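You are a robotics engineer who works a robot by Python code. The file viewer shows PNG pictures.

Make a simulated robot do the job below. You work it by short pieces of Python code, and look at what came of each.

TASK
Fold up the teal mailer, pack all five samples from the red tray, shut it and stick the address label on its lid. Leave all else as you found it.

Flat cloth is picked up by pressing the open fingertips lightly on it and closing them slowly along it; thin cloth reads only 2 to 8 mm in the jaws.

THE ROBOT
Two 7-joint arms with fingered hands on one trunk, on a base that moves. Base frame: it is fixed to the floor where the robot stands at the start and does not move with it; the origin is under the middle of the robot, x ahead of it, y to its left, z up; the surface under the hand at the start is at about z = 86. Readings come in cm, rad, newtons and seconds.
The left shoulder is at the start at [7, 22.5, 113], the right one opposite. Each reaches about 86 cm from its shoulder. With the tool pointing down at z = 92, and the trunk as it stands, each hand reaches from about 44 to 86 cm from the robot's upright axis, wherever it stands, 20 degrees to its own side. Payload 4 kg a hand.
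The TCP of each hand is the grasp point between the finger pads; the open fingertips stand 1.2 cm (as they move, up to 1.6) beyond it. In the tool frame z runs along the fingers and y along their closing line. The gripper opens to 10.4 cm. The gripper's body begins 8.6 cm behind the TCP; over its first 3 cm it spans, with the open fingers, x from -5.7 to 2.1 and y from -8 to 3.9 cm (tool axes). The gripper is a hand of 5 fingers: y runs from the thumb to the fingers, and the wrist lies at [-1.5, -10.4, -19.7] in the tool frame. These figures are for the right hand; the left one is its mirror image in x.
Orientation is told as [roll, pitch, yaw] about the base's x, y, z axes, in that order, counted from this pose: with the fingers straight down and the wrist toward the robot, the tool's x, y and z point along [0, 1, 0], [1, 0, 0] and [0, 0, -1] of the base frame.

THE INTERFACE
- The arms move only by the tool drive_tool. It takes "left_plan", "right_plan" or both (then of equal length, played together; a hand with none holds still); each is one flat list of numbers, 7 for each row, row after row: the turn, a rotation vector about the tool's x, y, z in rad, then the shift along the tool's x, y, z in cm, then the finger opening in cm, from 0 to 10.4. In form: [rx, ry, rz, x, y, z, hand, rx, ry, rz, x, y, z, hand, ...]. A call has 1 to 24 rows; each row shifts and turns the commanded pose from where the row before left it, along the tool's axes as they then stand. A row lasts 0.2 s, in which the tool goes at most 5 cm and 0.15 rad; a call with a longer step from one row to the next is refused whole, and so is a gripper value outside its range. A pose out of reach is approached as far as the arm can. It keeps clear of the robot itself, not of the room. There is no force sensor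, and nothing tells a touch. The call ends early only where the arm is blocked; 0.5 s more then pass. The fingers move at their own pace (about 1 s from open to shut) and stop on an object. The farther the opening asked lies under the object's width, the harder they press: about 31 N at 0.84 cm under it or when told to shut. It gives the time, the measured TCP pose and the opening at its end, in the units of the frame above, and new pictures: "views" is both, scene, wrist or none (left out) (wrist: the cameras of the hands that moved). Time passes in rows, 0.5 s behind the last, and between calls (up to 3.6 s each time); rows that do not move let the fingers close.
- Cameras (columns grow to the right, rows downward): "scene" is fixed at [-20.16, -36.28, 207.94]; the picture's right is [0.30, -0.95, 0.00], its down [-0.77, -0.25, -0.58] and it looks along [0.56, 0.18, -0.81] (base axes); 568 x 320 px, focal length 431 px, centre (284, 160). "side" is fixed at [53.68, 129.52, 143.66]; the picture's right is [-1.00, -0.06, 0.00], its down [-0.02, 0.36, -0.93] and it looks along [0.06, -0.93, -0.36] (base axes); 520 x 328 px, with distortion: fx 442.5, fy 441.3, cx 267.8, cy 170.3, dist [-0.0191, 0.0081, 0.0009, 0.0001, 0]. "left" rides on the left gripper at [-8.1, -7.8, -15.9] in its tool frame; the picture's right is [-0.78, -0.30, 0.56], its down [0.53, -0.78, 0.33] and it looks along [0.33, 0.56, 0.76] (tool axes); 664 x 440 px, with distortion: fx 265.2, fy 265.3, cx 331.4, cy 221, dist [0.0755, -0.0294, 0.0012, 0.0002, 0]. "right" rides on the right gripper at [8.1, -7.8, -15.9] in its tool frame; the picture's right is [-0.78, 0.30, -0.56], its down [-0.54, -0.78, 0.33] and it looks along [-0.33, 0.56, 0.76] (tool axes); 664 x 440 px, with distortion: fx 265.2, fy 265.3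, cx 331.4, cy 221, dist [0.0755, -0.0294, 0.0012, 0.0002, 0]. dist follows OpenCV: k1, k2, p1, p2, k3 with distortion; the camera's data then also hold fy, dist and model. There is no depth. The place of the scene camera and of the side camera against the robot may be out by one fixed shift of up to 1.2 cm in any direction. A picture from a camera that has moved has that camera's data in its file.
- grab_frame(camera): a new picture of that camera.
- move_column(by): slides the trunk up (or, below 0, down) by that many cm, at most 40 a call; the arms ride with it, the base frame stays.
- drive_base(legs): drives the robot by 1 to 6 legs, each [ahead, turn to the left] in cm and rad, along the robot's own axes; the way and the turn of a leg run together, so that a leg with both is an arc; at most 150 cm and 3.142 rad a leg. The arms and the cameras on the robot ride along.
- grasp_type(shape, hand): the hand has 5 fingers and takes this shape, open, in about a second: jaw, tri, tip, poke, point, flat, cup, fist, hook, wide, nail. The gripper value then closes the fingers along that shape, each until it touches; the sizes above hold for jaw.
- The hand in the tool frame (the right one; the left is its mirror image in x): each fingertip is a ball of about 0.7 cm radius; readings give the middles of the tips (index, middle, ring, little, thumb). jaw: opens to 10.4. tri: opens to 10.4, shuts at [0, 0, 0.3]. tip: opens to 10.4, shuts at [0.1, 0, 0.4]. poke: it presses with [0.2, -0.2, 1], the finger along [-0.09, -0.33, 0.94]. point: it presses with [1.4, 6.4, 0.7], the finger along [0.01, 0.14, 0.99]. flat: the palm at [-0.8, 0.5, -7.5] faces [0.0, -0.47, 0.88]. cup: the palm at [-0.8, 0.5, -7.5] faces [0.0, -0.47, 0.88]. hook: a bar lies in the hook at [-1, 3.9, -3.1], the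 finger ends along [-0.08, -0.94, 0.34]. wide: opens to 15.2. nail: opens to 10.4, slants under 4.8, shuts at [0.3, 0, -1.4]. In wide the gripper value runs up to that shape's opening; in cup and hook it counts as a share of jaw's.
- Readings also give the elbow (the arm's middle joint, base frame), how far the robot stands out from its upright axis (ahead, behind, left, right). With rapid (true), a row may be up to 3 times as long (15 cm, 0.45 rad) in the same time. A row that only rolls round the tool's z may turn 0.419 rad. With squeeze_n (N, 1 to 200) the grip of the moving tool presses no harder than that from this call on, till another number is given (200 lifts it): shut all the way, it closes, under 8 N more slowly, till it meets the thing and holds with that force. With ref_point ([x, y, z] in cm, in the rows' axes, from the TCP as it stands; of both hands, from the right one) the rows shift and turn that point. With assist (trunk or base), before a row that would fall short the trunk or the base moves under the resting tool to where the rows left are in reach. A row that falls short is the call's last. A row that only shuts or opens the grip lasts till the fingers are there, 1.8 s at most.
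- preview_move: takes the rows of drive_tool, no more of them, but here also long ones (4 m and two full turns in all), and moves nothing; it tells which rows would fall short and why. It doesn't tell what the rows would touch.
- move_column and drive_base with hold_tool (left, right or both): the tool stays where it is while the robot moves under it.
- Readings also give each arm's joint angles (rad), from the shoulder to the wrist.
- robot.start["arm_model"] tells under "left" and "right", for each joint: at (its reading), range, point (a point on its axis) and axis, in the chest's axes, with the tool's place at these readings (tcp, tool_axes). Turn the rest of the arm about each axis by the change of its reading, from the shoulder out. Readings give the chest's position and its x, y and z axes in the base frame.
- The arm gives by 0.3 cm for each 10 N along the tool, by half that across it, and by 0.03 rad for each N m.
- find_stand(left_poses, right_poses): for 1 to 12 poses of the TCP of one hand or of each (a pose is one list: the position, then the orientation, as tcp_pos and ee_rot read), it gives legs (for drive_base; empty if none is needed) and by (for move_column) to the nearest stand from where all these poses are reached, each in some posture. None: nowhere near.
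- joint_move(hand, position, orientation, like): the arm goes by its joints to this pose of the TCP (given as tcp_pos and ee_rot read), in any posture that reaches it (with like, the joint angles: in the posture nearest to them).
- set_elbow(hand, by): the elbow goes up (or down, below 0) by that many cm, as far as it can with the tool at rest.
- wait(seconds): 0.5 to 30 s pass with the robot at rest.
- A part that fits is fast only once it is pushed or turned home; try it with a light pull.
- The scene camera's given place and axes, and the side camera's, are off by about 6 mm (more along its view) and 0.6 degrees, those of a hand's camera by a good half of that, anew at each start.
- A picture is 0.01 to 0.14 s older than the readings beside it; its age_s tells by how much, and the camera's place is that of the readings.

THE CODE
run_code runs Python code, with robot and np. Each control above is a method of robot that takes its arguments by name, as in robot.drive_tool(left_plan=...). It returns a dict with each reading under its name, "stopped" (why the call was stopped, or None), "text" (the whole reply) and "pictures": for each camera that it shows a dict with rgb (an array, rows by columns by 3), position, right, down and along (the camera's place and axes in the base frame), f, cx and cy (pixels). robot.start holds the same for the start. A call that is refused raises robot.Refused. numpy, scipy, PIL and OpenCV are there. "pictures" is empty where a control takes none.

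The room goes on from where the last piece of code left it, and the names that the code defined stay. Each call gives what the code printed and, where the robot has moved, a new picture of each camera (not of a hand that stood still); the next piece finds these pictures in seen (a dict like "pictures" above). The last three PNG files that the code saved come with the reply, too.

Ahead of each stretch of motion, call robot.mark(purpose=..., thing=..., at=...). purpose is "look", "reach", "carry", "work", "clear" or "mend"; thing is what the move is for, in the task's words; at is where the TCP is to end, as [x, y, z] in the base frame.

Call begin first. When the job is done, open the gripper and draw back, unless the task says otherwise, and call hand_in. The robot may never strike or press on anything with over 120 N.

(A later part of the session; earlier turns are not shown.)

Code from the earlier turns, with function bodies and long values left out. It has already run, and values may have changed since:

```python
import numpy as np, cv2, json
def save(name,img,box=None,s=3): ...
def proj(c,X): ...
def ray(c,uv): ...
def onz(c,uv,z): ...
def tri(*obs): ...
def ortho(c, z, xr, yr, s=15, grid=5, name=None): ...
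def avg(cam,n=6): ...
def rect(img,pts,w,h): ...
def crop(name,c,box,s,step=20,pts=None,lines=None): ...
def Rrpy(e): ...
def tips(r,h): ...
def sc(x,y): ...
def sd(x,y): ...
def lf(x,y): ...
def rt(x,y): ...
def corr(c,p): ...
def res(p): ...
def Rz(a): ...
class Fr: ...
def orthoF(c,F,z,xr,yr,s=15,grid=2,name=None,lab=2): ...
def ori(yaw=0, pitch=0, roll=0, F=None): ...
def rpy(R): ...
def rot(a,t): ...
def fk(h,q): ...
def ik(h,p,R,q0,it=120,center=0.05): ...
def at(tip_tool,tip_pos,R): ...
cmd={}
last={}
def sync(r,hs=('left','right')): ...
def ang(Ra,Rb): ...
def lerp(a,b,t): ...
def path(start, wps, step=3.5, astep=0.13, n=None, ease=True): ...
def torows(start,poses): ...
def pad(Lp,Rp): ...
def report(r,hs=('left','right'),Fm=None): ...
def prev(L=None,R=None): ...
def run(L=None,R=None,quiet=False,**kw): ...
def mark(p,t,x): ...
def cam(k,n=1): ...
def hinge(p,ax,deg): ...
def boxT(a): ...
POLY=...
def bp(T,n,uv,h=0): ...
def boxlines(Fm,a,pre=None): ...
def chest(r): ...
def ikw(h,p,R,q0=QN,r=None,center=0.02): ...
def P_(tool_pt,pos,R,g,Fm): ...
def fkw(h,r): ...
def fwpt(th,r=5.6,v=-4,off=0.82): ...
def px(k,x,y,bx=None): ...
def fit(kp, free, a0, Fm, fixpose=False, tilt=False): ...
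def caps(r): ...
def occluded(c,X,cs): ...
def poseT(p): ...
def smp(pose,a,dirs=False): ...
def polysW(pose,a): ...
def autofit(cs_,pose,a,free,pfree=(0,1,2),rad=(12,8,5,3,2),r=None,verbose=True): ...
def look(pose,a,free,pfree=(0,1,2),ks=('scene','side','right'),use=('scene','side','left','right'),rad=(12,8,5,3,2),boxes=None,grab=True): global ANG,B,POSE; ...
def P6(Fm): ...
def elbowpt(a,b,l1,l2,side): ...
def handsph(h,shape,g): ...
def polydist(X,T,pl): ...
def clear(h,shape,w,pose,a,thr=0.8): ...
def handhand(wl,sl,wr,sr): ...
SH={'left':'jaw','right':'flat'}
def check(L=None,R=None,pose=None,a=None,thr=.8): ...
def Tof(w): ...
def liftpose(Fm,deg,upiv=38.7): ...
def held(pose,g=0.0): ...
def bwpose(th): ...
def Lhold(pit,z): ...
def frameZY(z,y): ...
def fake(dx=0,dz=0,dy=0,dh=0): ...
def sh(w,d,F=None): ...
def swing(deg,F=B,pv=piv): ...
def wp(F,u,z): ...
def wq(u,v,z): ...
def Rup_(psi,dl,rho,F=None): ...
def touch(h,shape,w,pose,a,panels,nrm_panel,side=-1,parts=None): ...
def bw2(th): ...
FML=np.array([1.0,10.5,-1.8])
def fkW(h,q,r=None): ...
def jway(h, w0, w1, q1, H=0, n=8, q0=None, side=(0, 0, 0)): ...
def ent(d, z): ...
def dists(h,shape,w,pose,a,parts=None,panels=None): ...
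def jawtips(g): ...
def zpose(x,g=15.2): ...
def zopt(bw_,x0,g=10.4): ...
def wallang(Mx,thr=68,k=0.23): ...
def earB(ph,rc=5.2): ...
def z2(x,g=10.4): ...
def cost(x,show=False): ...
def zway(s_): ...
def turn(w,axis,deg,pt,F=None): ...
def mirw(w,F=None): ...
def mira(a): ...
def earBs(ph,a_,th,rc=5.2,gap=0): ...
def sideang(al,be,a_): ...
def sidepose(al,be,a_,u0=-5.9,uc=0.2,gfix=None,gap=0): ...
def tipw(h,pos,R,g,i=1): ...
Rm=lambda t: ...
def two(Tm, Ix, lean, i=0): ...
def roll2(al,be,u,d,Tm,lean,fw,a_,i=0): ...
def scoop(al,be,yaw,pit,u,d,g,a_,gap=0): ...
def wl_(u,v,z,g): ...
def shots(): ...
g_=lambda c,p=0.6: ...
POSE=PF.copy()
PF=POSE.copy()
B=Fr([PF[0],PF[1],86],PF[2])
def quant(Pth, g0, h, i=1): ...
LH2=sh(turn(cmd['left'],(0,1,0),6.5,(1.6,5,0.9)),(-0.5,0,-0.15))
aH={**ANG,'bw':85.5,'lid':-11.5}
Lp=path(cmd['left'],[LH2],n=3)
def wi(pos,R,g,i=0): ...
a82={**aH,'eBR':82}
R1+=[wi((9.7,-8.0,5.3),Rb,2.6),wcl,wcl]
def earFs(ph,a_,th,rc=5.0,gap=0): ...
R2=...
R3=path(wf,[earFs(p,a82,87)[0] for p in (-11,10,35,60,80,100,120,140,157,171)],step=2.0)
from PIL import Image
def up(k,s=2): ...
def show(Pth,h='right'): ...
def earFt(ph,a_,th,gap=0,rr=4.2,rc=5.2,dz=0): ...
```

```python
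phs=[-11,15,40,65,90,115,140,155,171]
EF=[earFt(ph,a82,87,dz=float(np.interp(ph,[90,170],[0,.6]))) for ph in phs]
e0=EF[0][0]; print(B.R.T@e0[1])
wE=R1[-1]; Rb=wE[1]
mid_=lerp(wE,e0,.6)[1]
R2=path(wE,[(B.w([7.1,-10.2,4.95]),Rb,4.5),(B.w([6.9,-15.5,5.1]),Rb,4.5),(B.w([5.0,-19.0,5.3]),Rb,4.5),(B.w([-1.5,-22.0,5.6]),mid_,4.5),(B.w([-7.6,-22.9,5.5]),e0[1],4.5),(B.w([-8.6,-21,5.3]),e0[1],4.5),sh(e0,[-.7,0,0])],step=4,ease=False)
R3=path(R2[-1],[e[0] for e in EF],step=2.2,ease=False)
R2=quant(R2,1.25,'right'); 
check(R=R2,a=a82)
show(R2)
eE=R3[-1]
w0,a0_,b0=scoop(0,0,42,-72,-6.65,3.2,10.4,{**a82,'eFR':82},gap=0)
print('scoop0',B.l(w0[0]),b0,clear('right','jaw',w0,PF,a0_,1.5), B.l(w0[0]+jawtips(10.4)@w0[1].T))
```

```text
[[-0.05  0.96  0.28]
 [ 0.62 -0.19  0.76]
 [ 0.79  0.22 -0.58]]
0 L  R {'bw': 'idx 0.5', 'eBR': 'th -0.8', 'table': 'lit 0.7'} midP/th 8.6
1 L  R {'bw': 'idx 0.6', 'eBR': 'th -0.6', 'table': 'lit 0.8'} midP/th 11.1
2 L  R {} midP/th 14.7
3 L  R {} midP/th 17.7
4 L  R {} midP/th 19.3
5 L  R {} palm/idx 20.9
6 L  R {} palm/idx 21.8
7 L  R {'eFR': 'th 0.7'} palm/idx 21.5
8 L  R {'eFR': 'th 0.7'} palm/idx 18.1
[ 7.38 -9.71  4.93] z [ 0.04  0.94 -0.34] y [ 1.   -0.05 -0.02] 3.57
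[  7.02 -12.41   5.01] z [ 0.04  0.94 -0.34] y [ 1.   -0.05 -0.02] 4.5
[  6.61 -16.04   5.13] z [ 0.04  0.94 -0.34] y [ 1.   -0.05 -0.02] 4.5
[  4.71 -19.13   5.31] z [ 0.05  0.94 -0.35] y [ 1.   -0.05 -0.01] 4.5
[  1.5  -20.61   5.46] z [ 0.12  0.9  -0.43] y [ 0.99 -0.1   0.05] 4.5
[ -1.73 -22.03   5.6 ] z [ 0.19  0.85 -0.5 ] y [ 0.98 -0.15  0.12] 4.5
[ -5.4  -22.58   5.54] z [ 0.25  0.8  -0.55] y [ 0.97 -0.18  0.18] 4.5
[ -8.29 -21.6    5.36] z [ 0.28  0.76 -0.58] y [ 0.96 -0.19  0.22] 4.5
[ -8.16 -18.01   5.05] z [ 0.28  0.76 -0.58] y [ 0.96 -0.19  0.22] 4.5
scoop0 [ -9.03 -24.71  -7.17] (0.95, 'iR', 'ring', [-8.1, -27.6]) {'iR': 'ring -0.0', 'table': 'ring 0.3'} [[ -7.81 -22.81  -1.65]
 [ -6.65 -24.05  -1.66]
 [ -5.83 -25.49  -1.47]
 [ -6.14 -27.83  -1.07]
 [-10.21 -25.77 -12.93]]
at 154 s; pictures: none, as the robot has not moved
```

```python
def dense(start,Pth,k=3):
    W=[start]+list(Pth); return [lerp(a,b,t) for a,b in zip(W[:-1],W[1:]) for t in np.linspace(0,1,k+1)[1:]]
def minclear(h,start,Pth,a,pose=None,k=3,thr=1.0,shape=None):
    pose=PF if pose is None else pose; out={}
    for j,w in enumerate(dense(start,Pth,k)):
        for n,s in clear(h,shape or SH[h],w,pose,a,thr).items():
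            v=float(s.split()[-1])
            if n not in out or v<out[n][0]: out[n]=(v,s.split()[0],round((j+1)/k-1,1))
    return out
R2=path(wE,[(B.w([7.1,-10.2,4.95]),Rb,4.5),(B.w([6.9,-15.5,5.1]),Rb,4.5),(B.w([5.0,-19.0,5.3]),Rb,4.5),(B.w([-1.5,-22.3,5.6]),mid_,4.5),(B.w([-7.0,-23.3,5.5]),e0[1],4.5)],step=4,ease=False)
R2=quant(R2,1.25,'right')+[(B.w([-8.9,-22.4,5.4]),e0[1],4.5),(B.w([-8.9,-20.0,5.2]),e0[1],4.5),sh(e0,[-.5,0,0])]
print(minclear('right',wE,R2,a82))
aE={**a82,'eFR':82}
ws=sh(w0,[-3.0,0,-1.0])
Rm_=lambda t: lerp(eE,ws,t)[1]
R4=path(eE,[sh(eE,[1.0,-.3,2.0]),(B.w([-2.0,-8.5,11.0]),Rm_(.05),4.5),(B.w([-3.0,-12.5,14.2]),Rm_(.2),4.5),(B.w([-8.0,-19,13.5]),Rm_(.42),4.5),(B.w([-13.5,-23.5,7]),Rm_(.7),6.5),(B.w([-15,-25,-2.5]),Rm_(.95),9),(B.w([-14.3,-24.9,-7.5]),Rm_(1),10.4),ws],step=4,astep=.135)
R4=quant(R4,4.5,'right')
check(R=R4,a=aE)
print(minclear('right',R4[3],R4[4:],aE))
q=np.array(last['r']['right_joint angles'])
for w in (R1+R2+R3+R4)[::3]+[w0]:
    q,e,m,el=ikw('right',w[0],w[1],q0=q); print(B.l(w[0]),np.round(e,2),np.round(m,2),q.round(2),B.l(el).round(0))
prev(R=R1+R2+R3+R4)
```

```text
{'bw': (0.3, 'idx', -0.7), 'eBR': (-1.1, 'th', -0.3), 'table': (0.6, 'lit', -0.7), 'sR': (0.9, 'lit', 2.3), 'bR': (0.9, 'lit', 2.3), 'iR': (0.9, 'lit', 2.3), 'eFR': (0.5, 'th', 9.0)}
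0 L  R {'eBR': 'litP -1.0'} idxP/idx 4.9
1 L  R {'eBR': 'lit 0.6'} palm/idx 6.0
2 L  R {} palm/idx 8.9
3 L  R {} palm/idx 12.0
4 L  R {} palm/idx 14.6
5 L  R {} palm/idx 17.5
6 L  R {} palm/idx 19.7
7 L  R {} palm/idx 21.2
8 L  R {} palm/idx 22.9
9 L  R {} palm/idx 24.4
10 L  R {} idxP/idx 25.2
11 L  R {} idx/idx 25.8
12 L  R {} idx/idx 26.3
13 L  R {} idx/idx 26.2
14 L  R {} idx/idx 25.4
{}
[  5.41 -10.27   1.91] 0.0 0.78 [-0.    0.43 -0.3   1.73  1.42 -0.33  0.  ] [-40. -35.   7.]
[  5.08 -13.24   4.85] 0.0 0.78 [ 0.09  0.56 -0.25  1.74  1.48 -0.62  0.35] [-37. -39.   9.]
[  6.82 -18.34   5.09] 0.0 0.94 [ 0.14  0.54 -0.11  1.58  1.63 -0.84  0.21] [-35. -39.   9.]
[  7.08 -12.09   5.01] 0.0 0.88 [ 0.17  0.48 -0.23  1.64  1.48 -0.74  0.34] [-35. -37.   8.]
[ 7.65 -8.45  4.9 ] 0.0 0.86 [ 0.21  0.46 -0.33  1.64  1.4  -0.66  0.42] [-33. -36.   8.]
[ 7.34 -9.79  4.93] 0.0 0.87 [ 0.2   0.48 -0.31  1.64  1.44 -0.67  0.4 ] [-34. -37.   9.]
[  3.9  -19.56   5.35] 0.0 0.82 [ 0.03  0.58 -0.05  1.7   1.62 -0.81  0.22] [-39. -40.  10.]
[ -7.  -23.3   5.5] 0.0 0.36 [-0.49  0.5   0.27  2.15  1.36 -0.68  0.14] [-53. -38.  11.]
[ -7.96 -18.01   5.05] 0.0 0.28 [-0.5   0.42  0.15  2.23  1.12 -0.64  0.26] [-54. -36.  10.]
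[ -2.24 -17.02   5.33] 0.0 0.39 [-0.29  0.47  0.02  2.12  1.   -0.63  0.43] [-48. -37.   9.]
[ -0.33 -11.3    5.17] 0.0 0.49 [-0.01  0.56 -0.22  2.02  1.01 -0.79  0.59] [-40. -39.   9.]
[-3.82 -6.68  4.75] 0.0 0.57 [ 0.24  0.67 -0.5   1.94  1.26 -0.95  0.61] [-33. -42.  12.]
[ -2.44 -10.26  12.41] 0.0 0.43 [ 0.3   0.84 -0.42  2.08  1.32 -0.89  0.64] [-33. -46.  16.]
[ -7.01 -17.71  13.64] 0.0 0.24 [-0.34  1.11 -0.    2.27  1.58 -0.4   0.09] [-45. -52.  23.]
[-12.25 -22.48   8.48] 0.0 0.35 [-0.53  0.23  0.49  2.16  1.83 -1.02 -0.93] [-56. -30.   9.]
[-14.68 -24.68  -0.47] 0.0 0.47 [-0.49  0.07  0.53  1.71  2.17 -1.33 -1.78] [-55. -25.   7.]
[-12.03 -24.71  -8.17] 0.0 0.47 [-0.27  0.08  0.51  1.24  2.21 -1.54 -2.14] [-48. -26.   5.]
[ -9.03 -24.71  -7.17] 0.0 0.49 [-0.21  0.09  0.49  1.24  2.19 -1.49 -2.11] [-47. -26.   5.]
PREVIEW(49 rows): every row is in reach
right fingertips at the last pose, as now bent (base frame): [[13.6, -45.3, 83.3], [14.6, -46.7, 83.3], [15.0, -48.4, 83.5], [14.0, -50.6, 83.9], [10.2, -46.6, 72.1]]
at 154 s; pictures: scene, side
```

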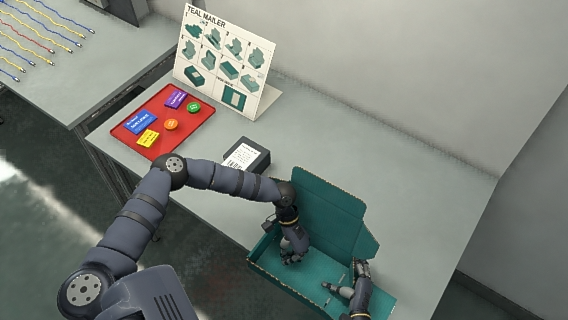

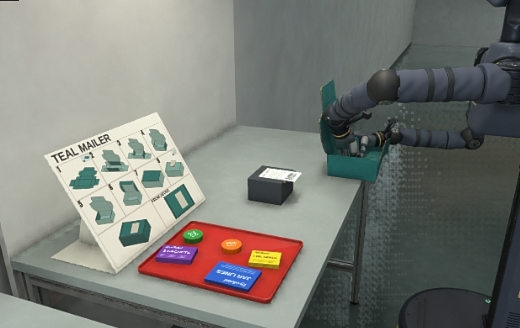

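```python
mark('work','mailer: hold the base, lean the lid back',Lp[-1][0])
run(L=Lp)
mark('work','mailer: back right ear',R1[-1][0])
run(R=R1)
look(PF,{**aH,'eBR':170},[],pfree=(0,1,2),ks=('scene','left','right'))
print(POSE-PF)
```

```text
t 155.4
left tcp(B) [-0.69  5.14  1.91] err [ 0.29 -0.07  0.61] rot err [-0.01 -0.02  0.  ] w 0.0 q [ 1.51  0.32 -2.02  1.24  2.32 -1.09 -0.79]
   tips(B) [[-1.35, 4.65, 1.66], [0.23, 5.1, 1.22], [1.83, 5.58, 1.09], [3.71, 4.8, 1.19], [-0.57, 5.03, 1.84]]
t 158.9
right tcp(B) [ 8.02 -8.34  4.9 ] err [-0.05  0.15  0.01] rot err [-0. -0. -0.] w 3.17 q [ 0.2   0.4  -0.27  1.64  1.36 -0.72  0.41]
   tips(B) [[10.2, -7.92, 5.35], [10.0, -8.41, 3.74], [9.85, -9.33, 2.31], [9.77, -10.96, 1.43], [6.06, -8.06, 4.9]]
pose [ 30.44 -25.83  -0.28   0.     0.     0.  ] yaw -15.8 TB [  4.13 -17.14   0.  ] {} n [103, 168, 34, 15] med 0.38
[ 0.15  0.27 -0.    0.    0.    0.  ]
at 160 s; pictures: scene, right, left, side, a.png, b.png, c.png
```

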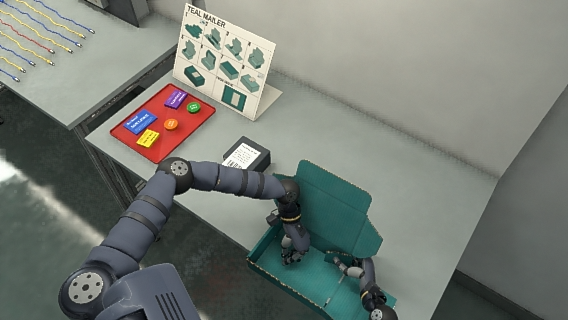

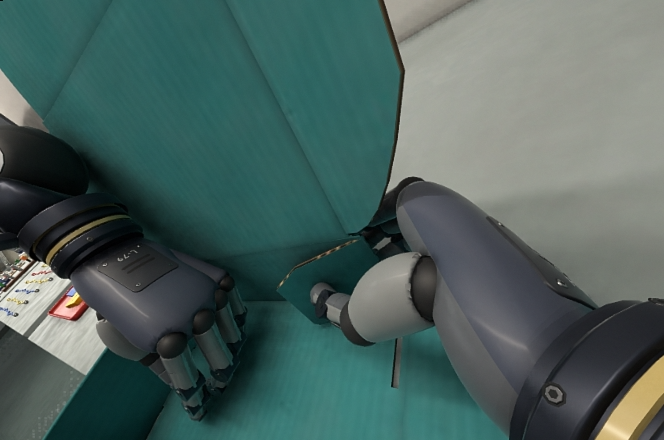

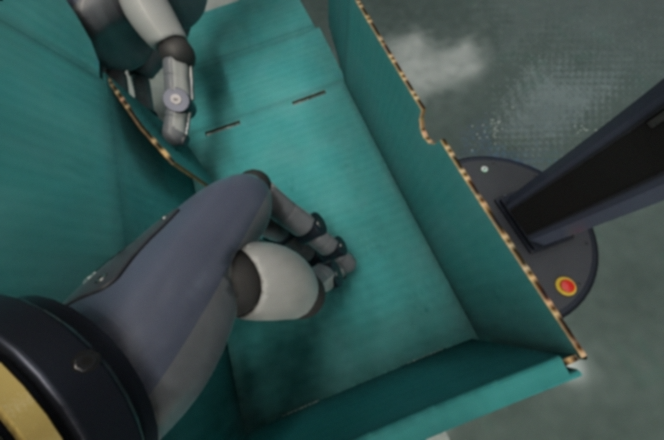

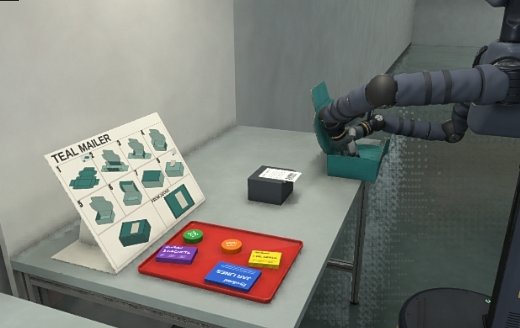

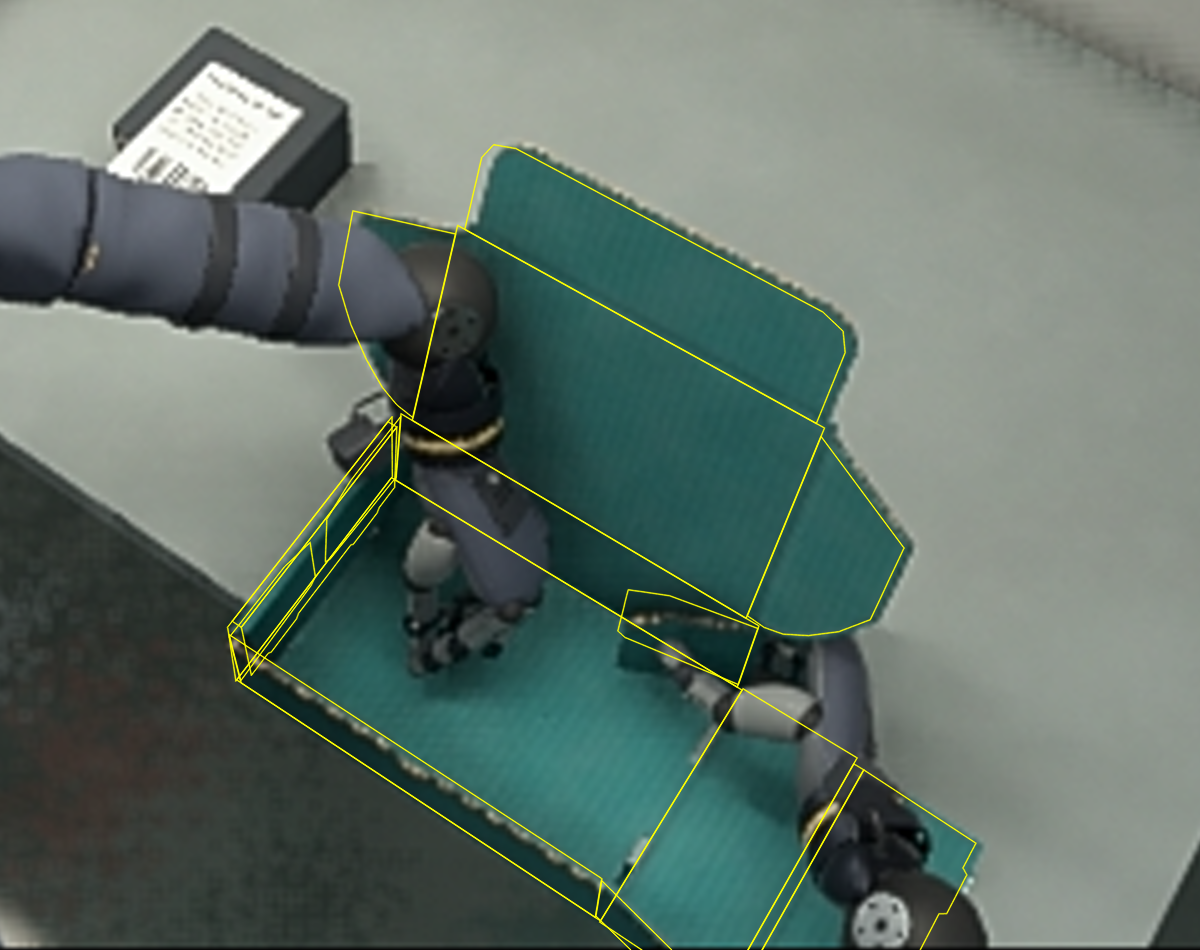

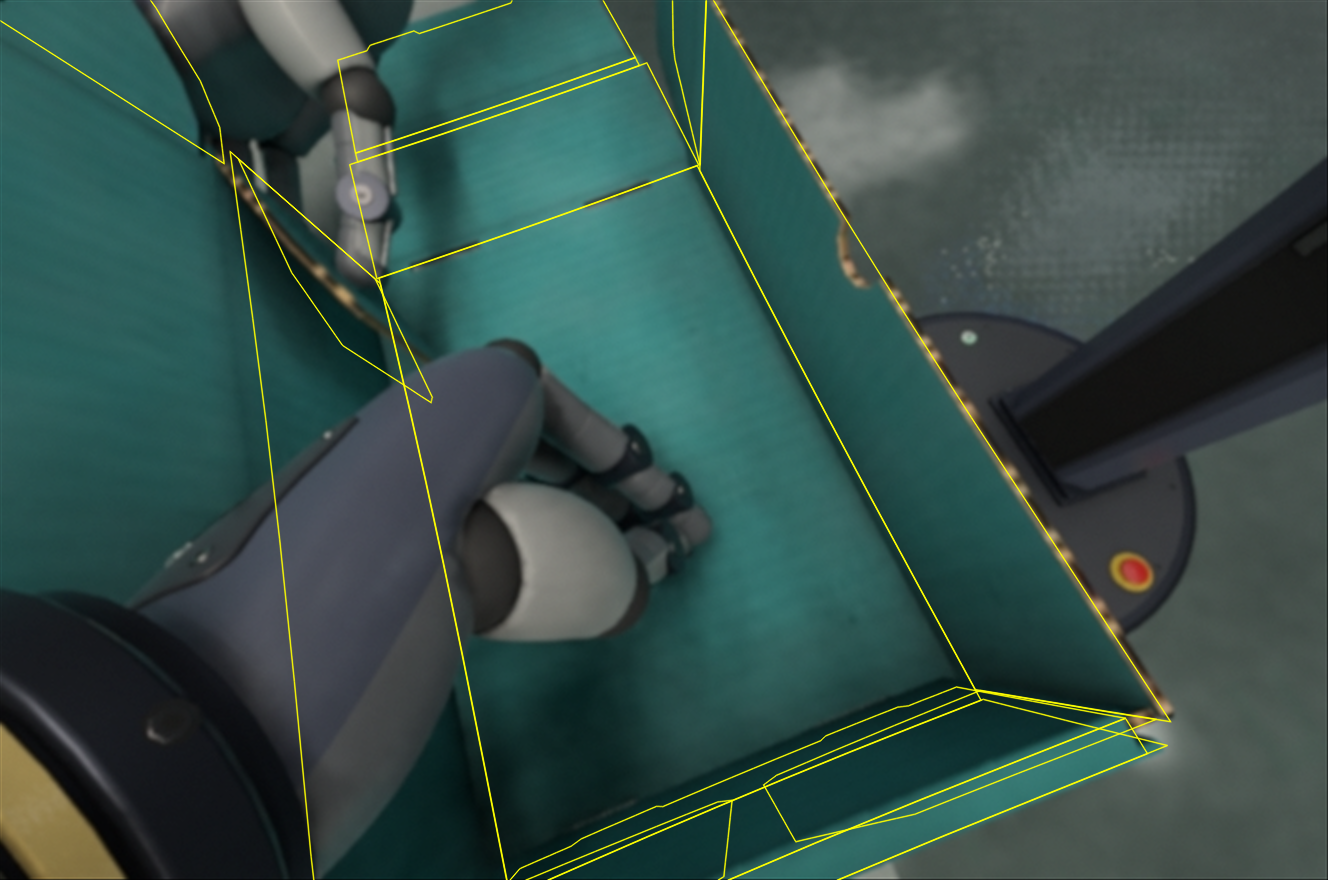

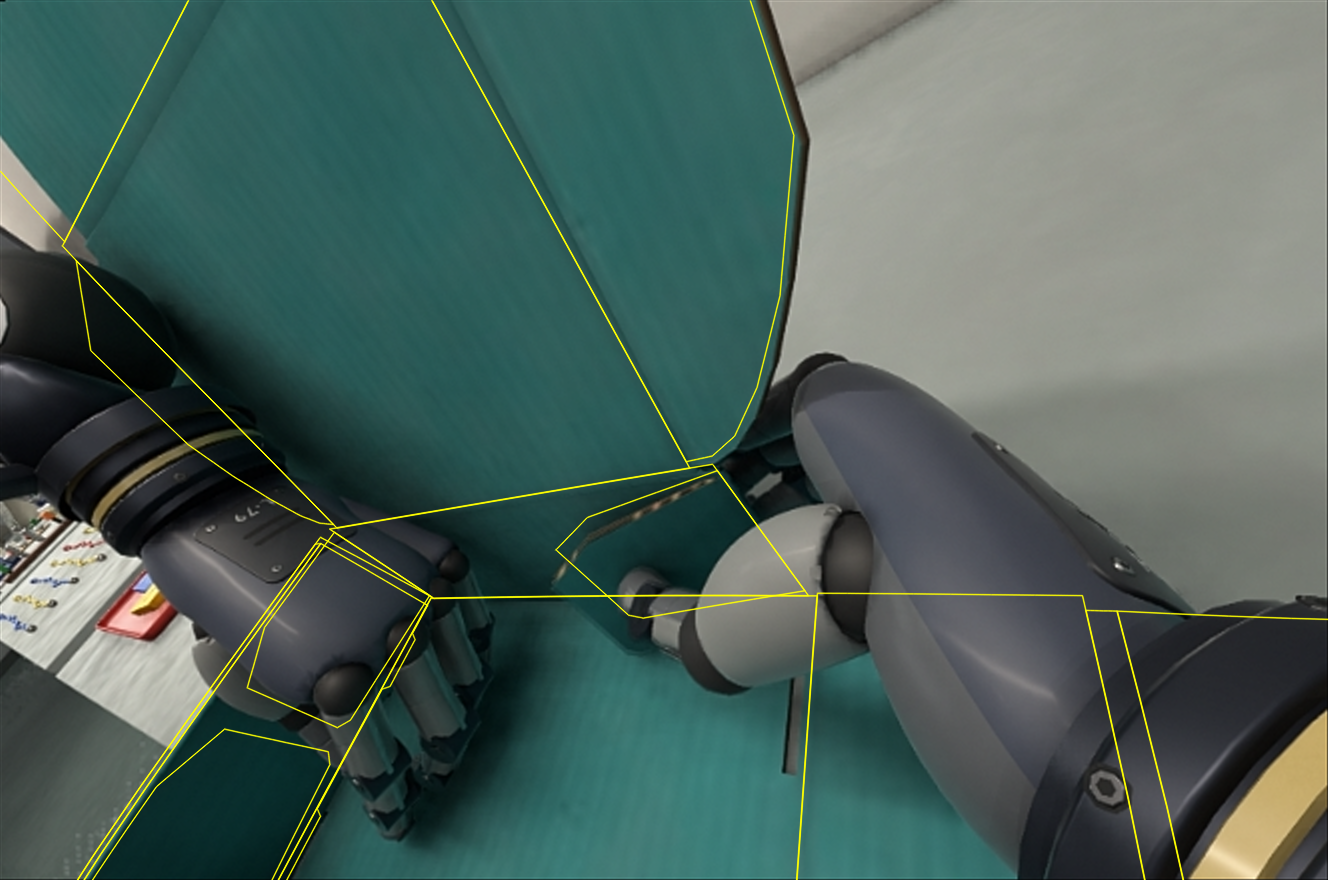

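```python
r_=robot.grab_frame(camera='right'); print(r_['text'])
print(last['r']['text'])
crop('a.png',g_(cam('right',4)),(260,150,480,380),5,step=0)
crop('b.png',g_(cam('left',4)),(60,0,280,220),5,step=0)
crop('c.png',g_(cam('scene',4)),(300,220,400,320),10,step=0)
```

```text
taken
time_s: 158.9
left_tcp_pos: [31.06, -21.06, 87.93]
left_ee_rot: [-0.455, 0.24, -1.867]
left_gripper_width: 0.0
left_shape: jaw
left_fingertips: [[-0.65, 0.49, 0.51], [1.09, 0.07, 0.27], [2.59, -0.38, -0.28], [4.13, 0.37, -1.31], [0.12, 0.31, 0.02]]
left_joint angles: [1.51, 0.316, -2.018, 1.232, 2.321, -1.094, -0.784]
left_elbow: [30.1, 6.68, 120.39]
right_tcp_pos: [35.8, -36.3, 90.9]
right_ee_rot: [1.217, 0.014, -0.321]
right_gripper_width: 3.17
right_shape: jaw
right_fingertips: [[0.63, 2.15, 0.33], [-1.05, 2.0, 0.42], [-2.72, 1.92, 0.04], [-4.11, 1.93, -1.18], [0.04, -1.97, 0.18]]
right_joint angles: [0.201, 0.405, -0.269, 1.637, 1.356, -0.721, 0.41]
right_elbow: [-10.64, -50.34, 93.61]
right joints allow a turn about the tool's z of: [3.142, -1.92]
trunk travel left (down, up): [-72.5, 21.5]
robot x, y, heading: [-15.64, -12.79, -0.275]
stands out: [63.5, 27.0, 39.0, 42.1]
chest position: [-15.91, -12.49, 123.12]
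chest axes: [[0.962, -0.2729, 0.0011], [0.2729, 0.962, 0.0003], [-0.0012, 0.0, 1.0]]
at 165 s; pictures: a.png, b.png, c.png
```

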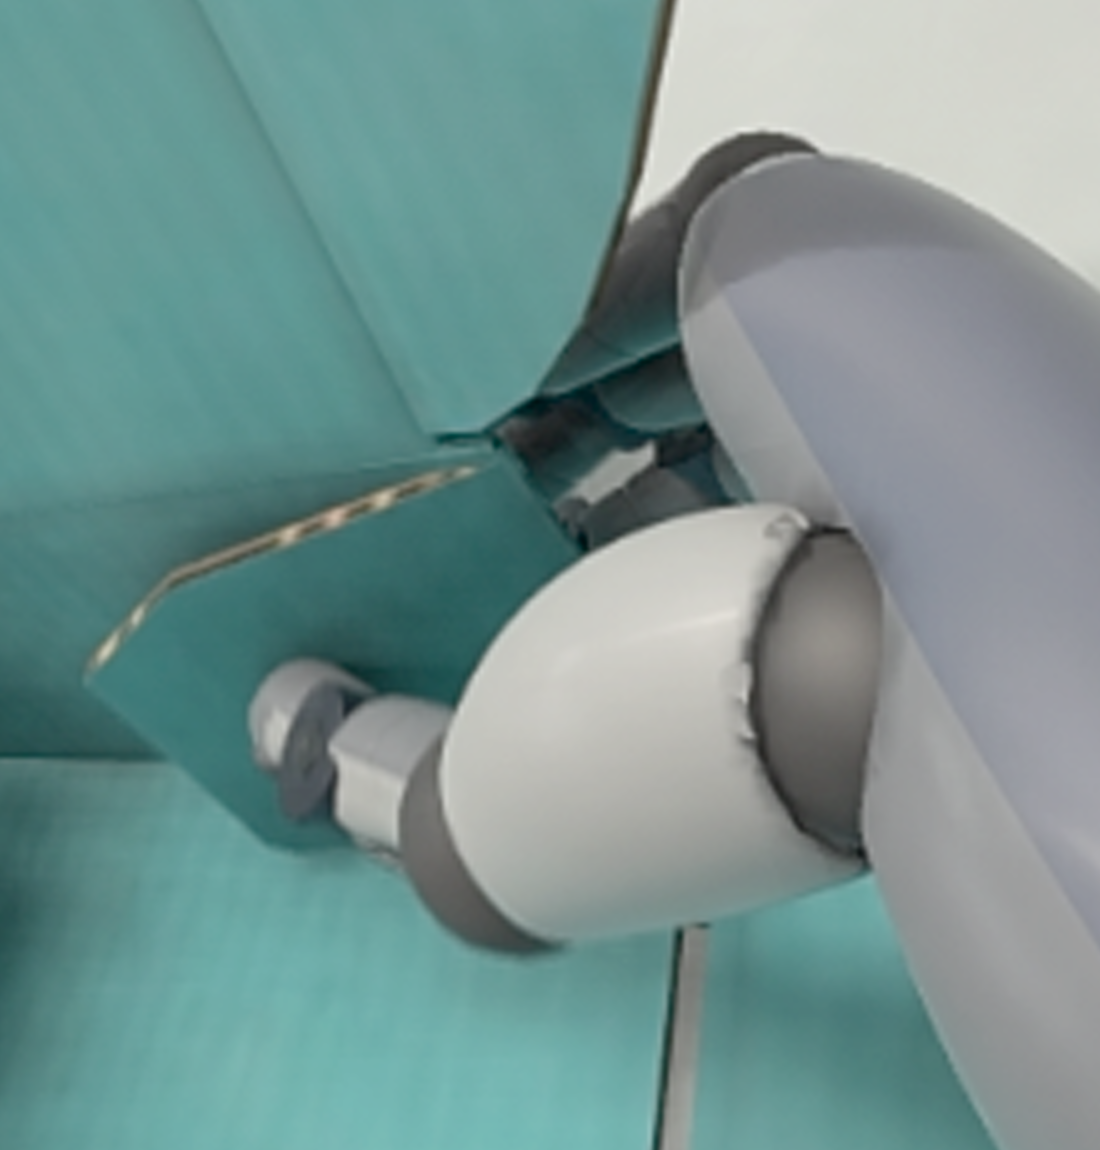

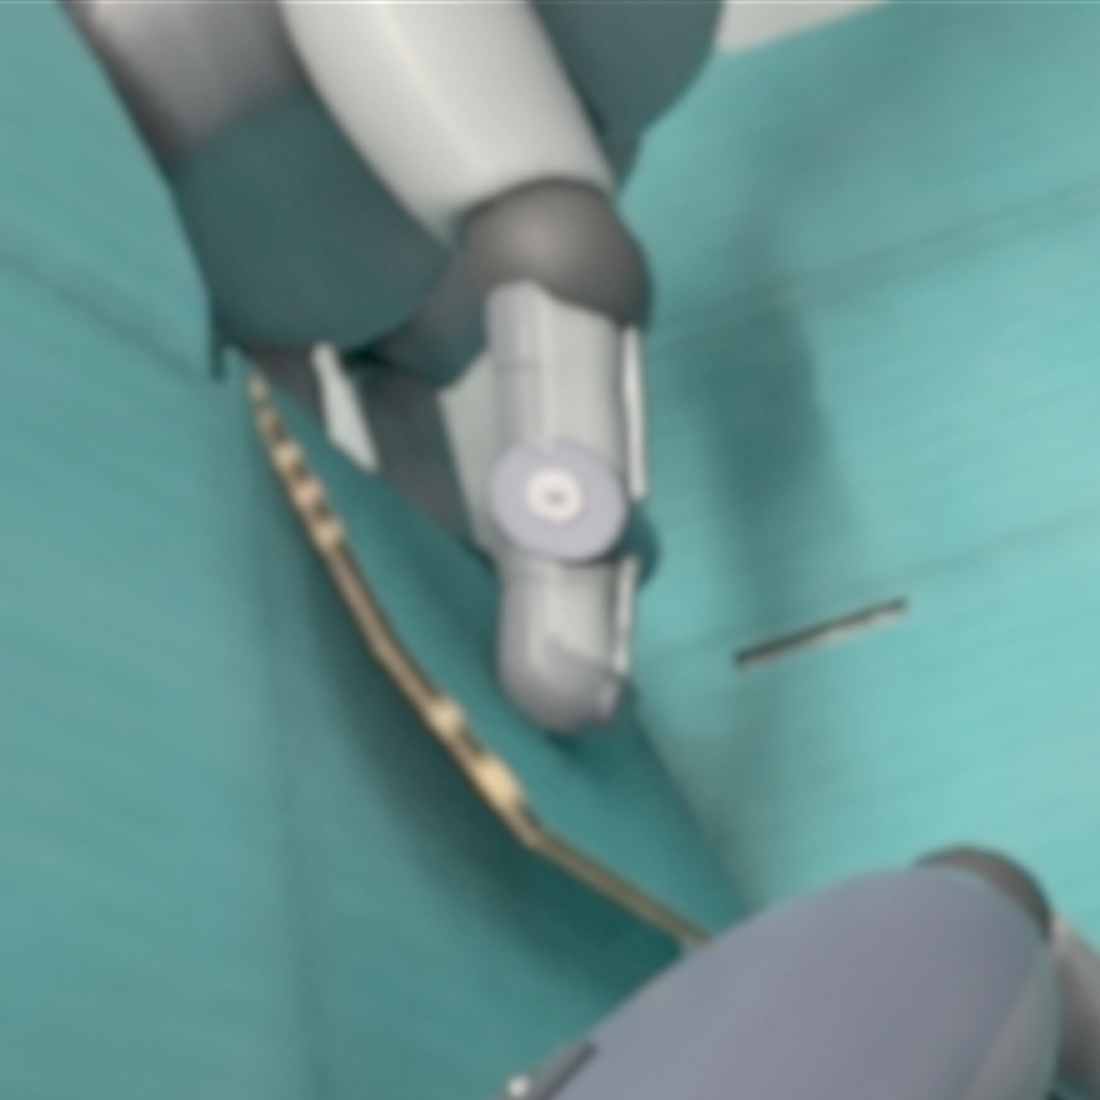

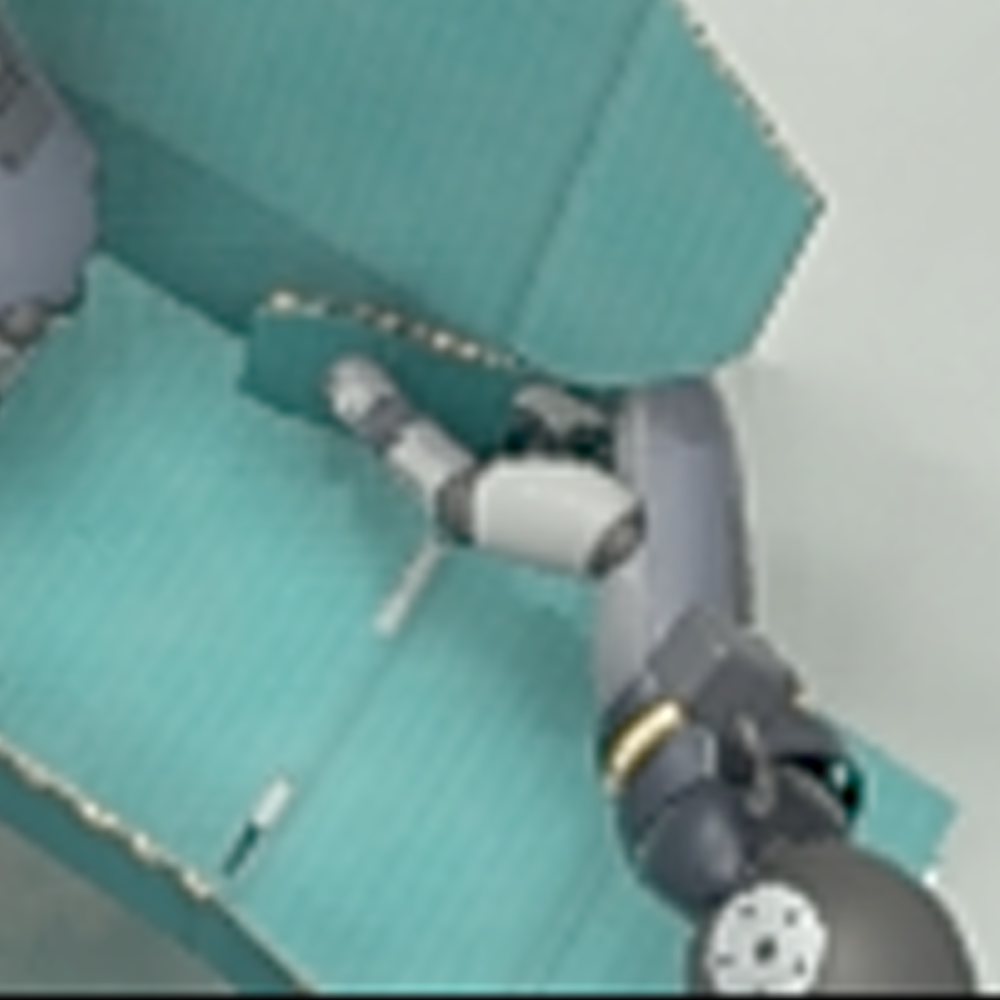

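```python
BF=Fr([PF[0],PF[1],86],PF[2])
w=cmd['right']; w2=(w[0]+B.R@[.15,0,0],w[1],0.8)
mark('work','mailer: back right ear',w2[0])
r=run(R=[w2,w2],squeeze_n=15)
print(r['right_fingertips'])
crop('a.png',g_(cam('right',2)),(260,150,480,380),4,step=0)
crop('b.png',g_(cam('left',2)),(60,0,280,220),4,step=0)
```

```text
t 165.7
right tcp(B) [ 8.24 -8.68  4.86] err [ 0.02  0.08 -0.03] rot err [-0.   -0.01  0.  ] w 1.04 q [ 0.21  0.4  -0.27  1.63  1.36 -0.72  0.4 ]
   tips(B) [[9.32, -8.24, 5.2], [9.24, -8.73, 3.71], [9.35, -9.68, 2.38], [9.0, -11.3, 1.21], [7.35, -8.5, 4.92]]
[[0.5, 1.06, 0.34], [-1.07, 1.02, 0.39], [-2.64, 1.19, -0.03], [-4.31, 0.92, -1.16], [0.1, -0.89, 0.12]]
at 167 s; pictures: scene, right, side, a.png, b.png
```

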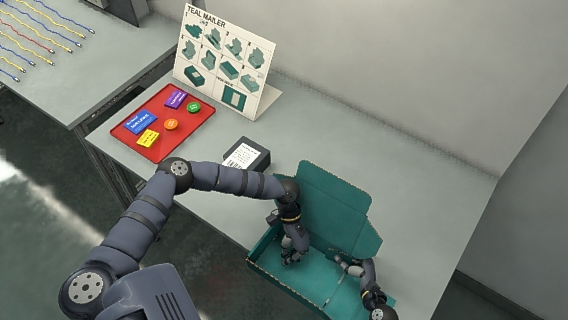

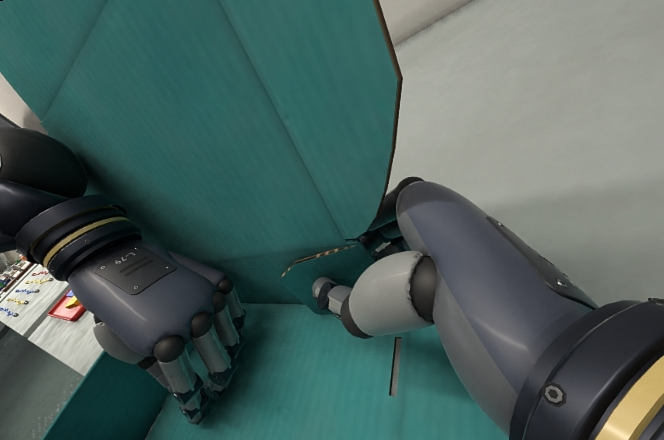

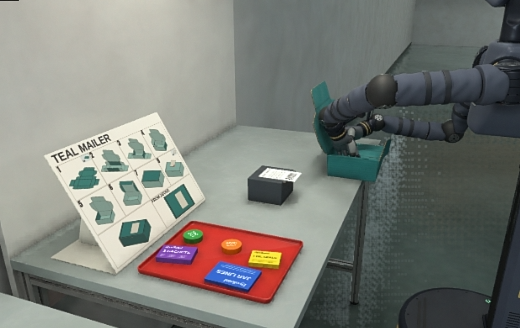

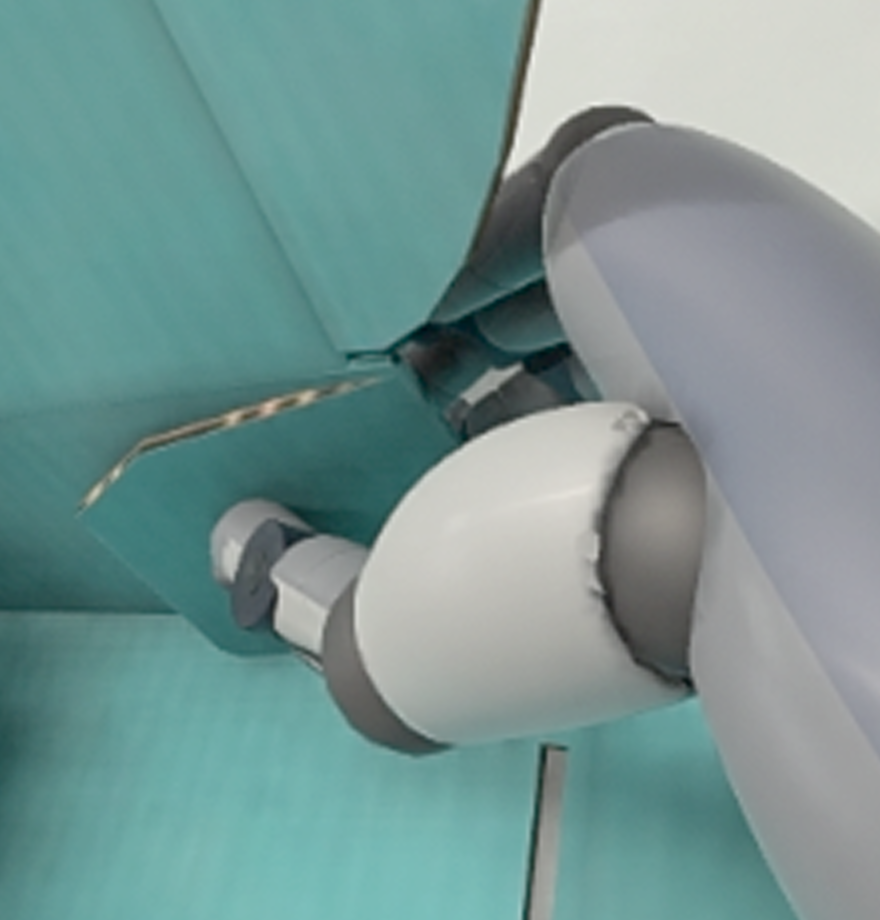

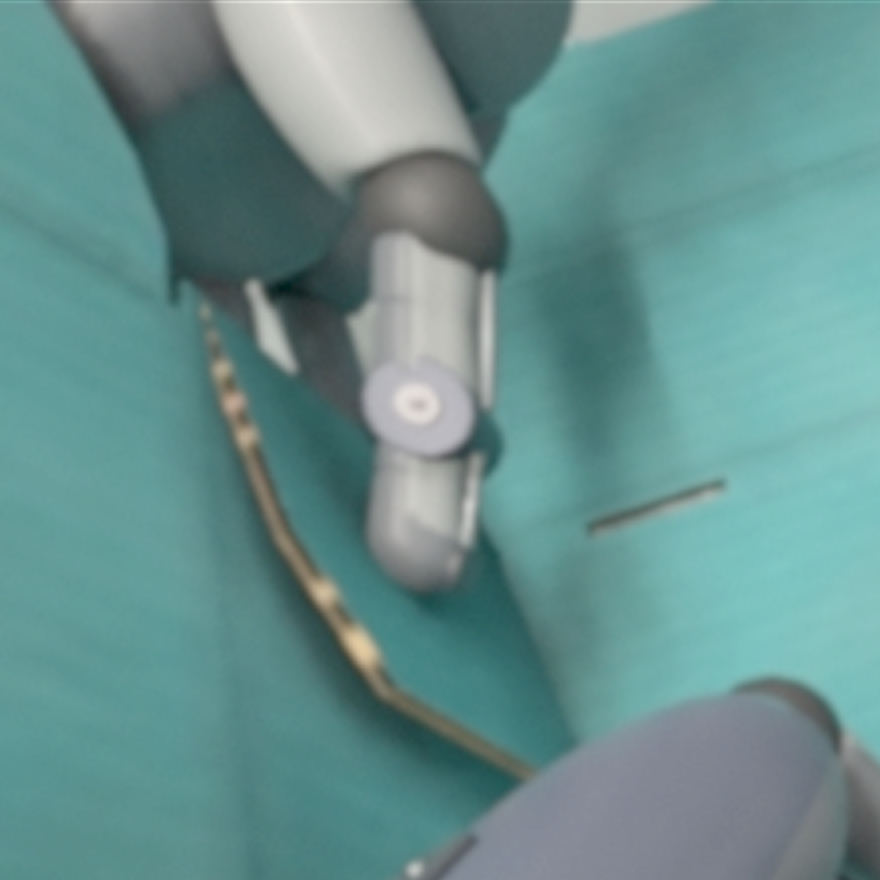

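```python
POSE=PF.copy(); B=Fr([PF[0],PF[1],86],PF[2])
mark('reach','mailer: front right ear',R2[-1][0])
run(R=R2,squeeze_n=200)
mark('work','mailer: front right ear',R3[-1][0])
run(R=R3)
look(PF,{**aH,'eBR':110,'eFR':171},[],pfree=(),ks=('scene','left','right'))
```

```text
t 169.5
right tcp(B) [ -7.75 -18.06   5.07] err [ 0.17 -0.04  0.02] rot err [-0.   -0.01 -0.  ] w 4.51 q [-0.52  0.48  0.12  2.24  1.12 -0.58  0.31]
   tips(B) [[-4.77, -17.95, 5.93], [-4.8, -19.03, 4.64], [-4.79, -20.29, 3.51], [-4.78, -22.26, 3.06], [-10.69, -17.22, 4.21]]
t 172.0
right tcp(B) [-3.77 -6.76  4.76] err [ 0.02 -0.07  0.01] rot err [0. 0. 0.] w 4.47 q [ 0.14  0.47 -0.27  1.95  1.17 -1.18  0.51]
   tips(B) [[-1.07, -5.26, 4.5], [-1.05, -6.38, 3.25], [-0.86, -7.63, 2.13], [-0.13, -9.44, 1.6], [-6.84, -7.35, 5.11]]
at 173 s; pictures: scene, right, side, a.png, b.png, c.png
```

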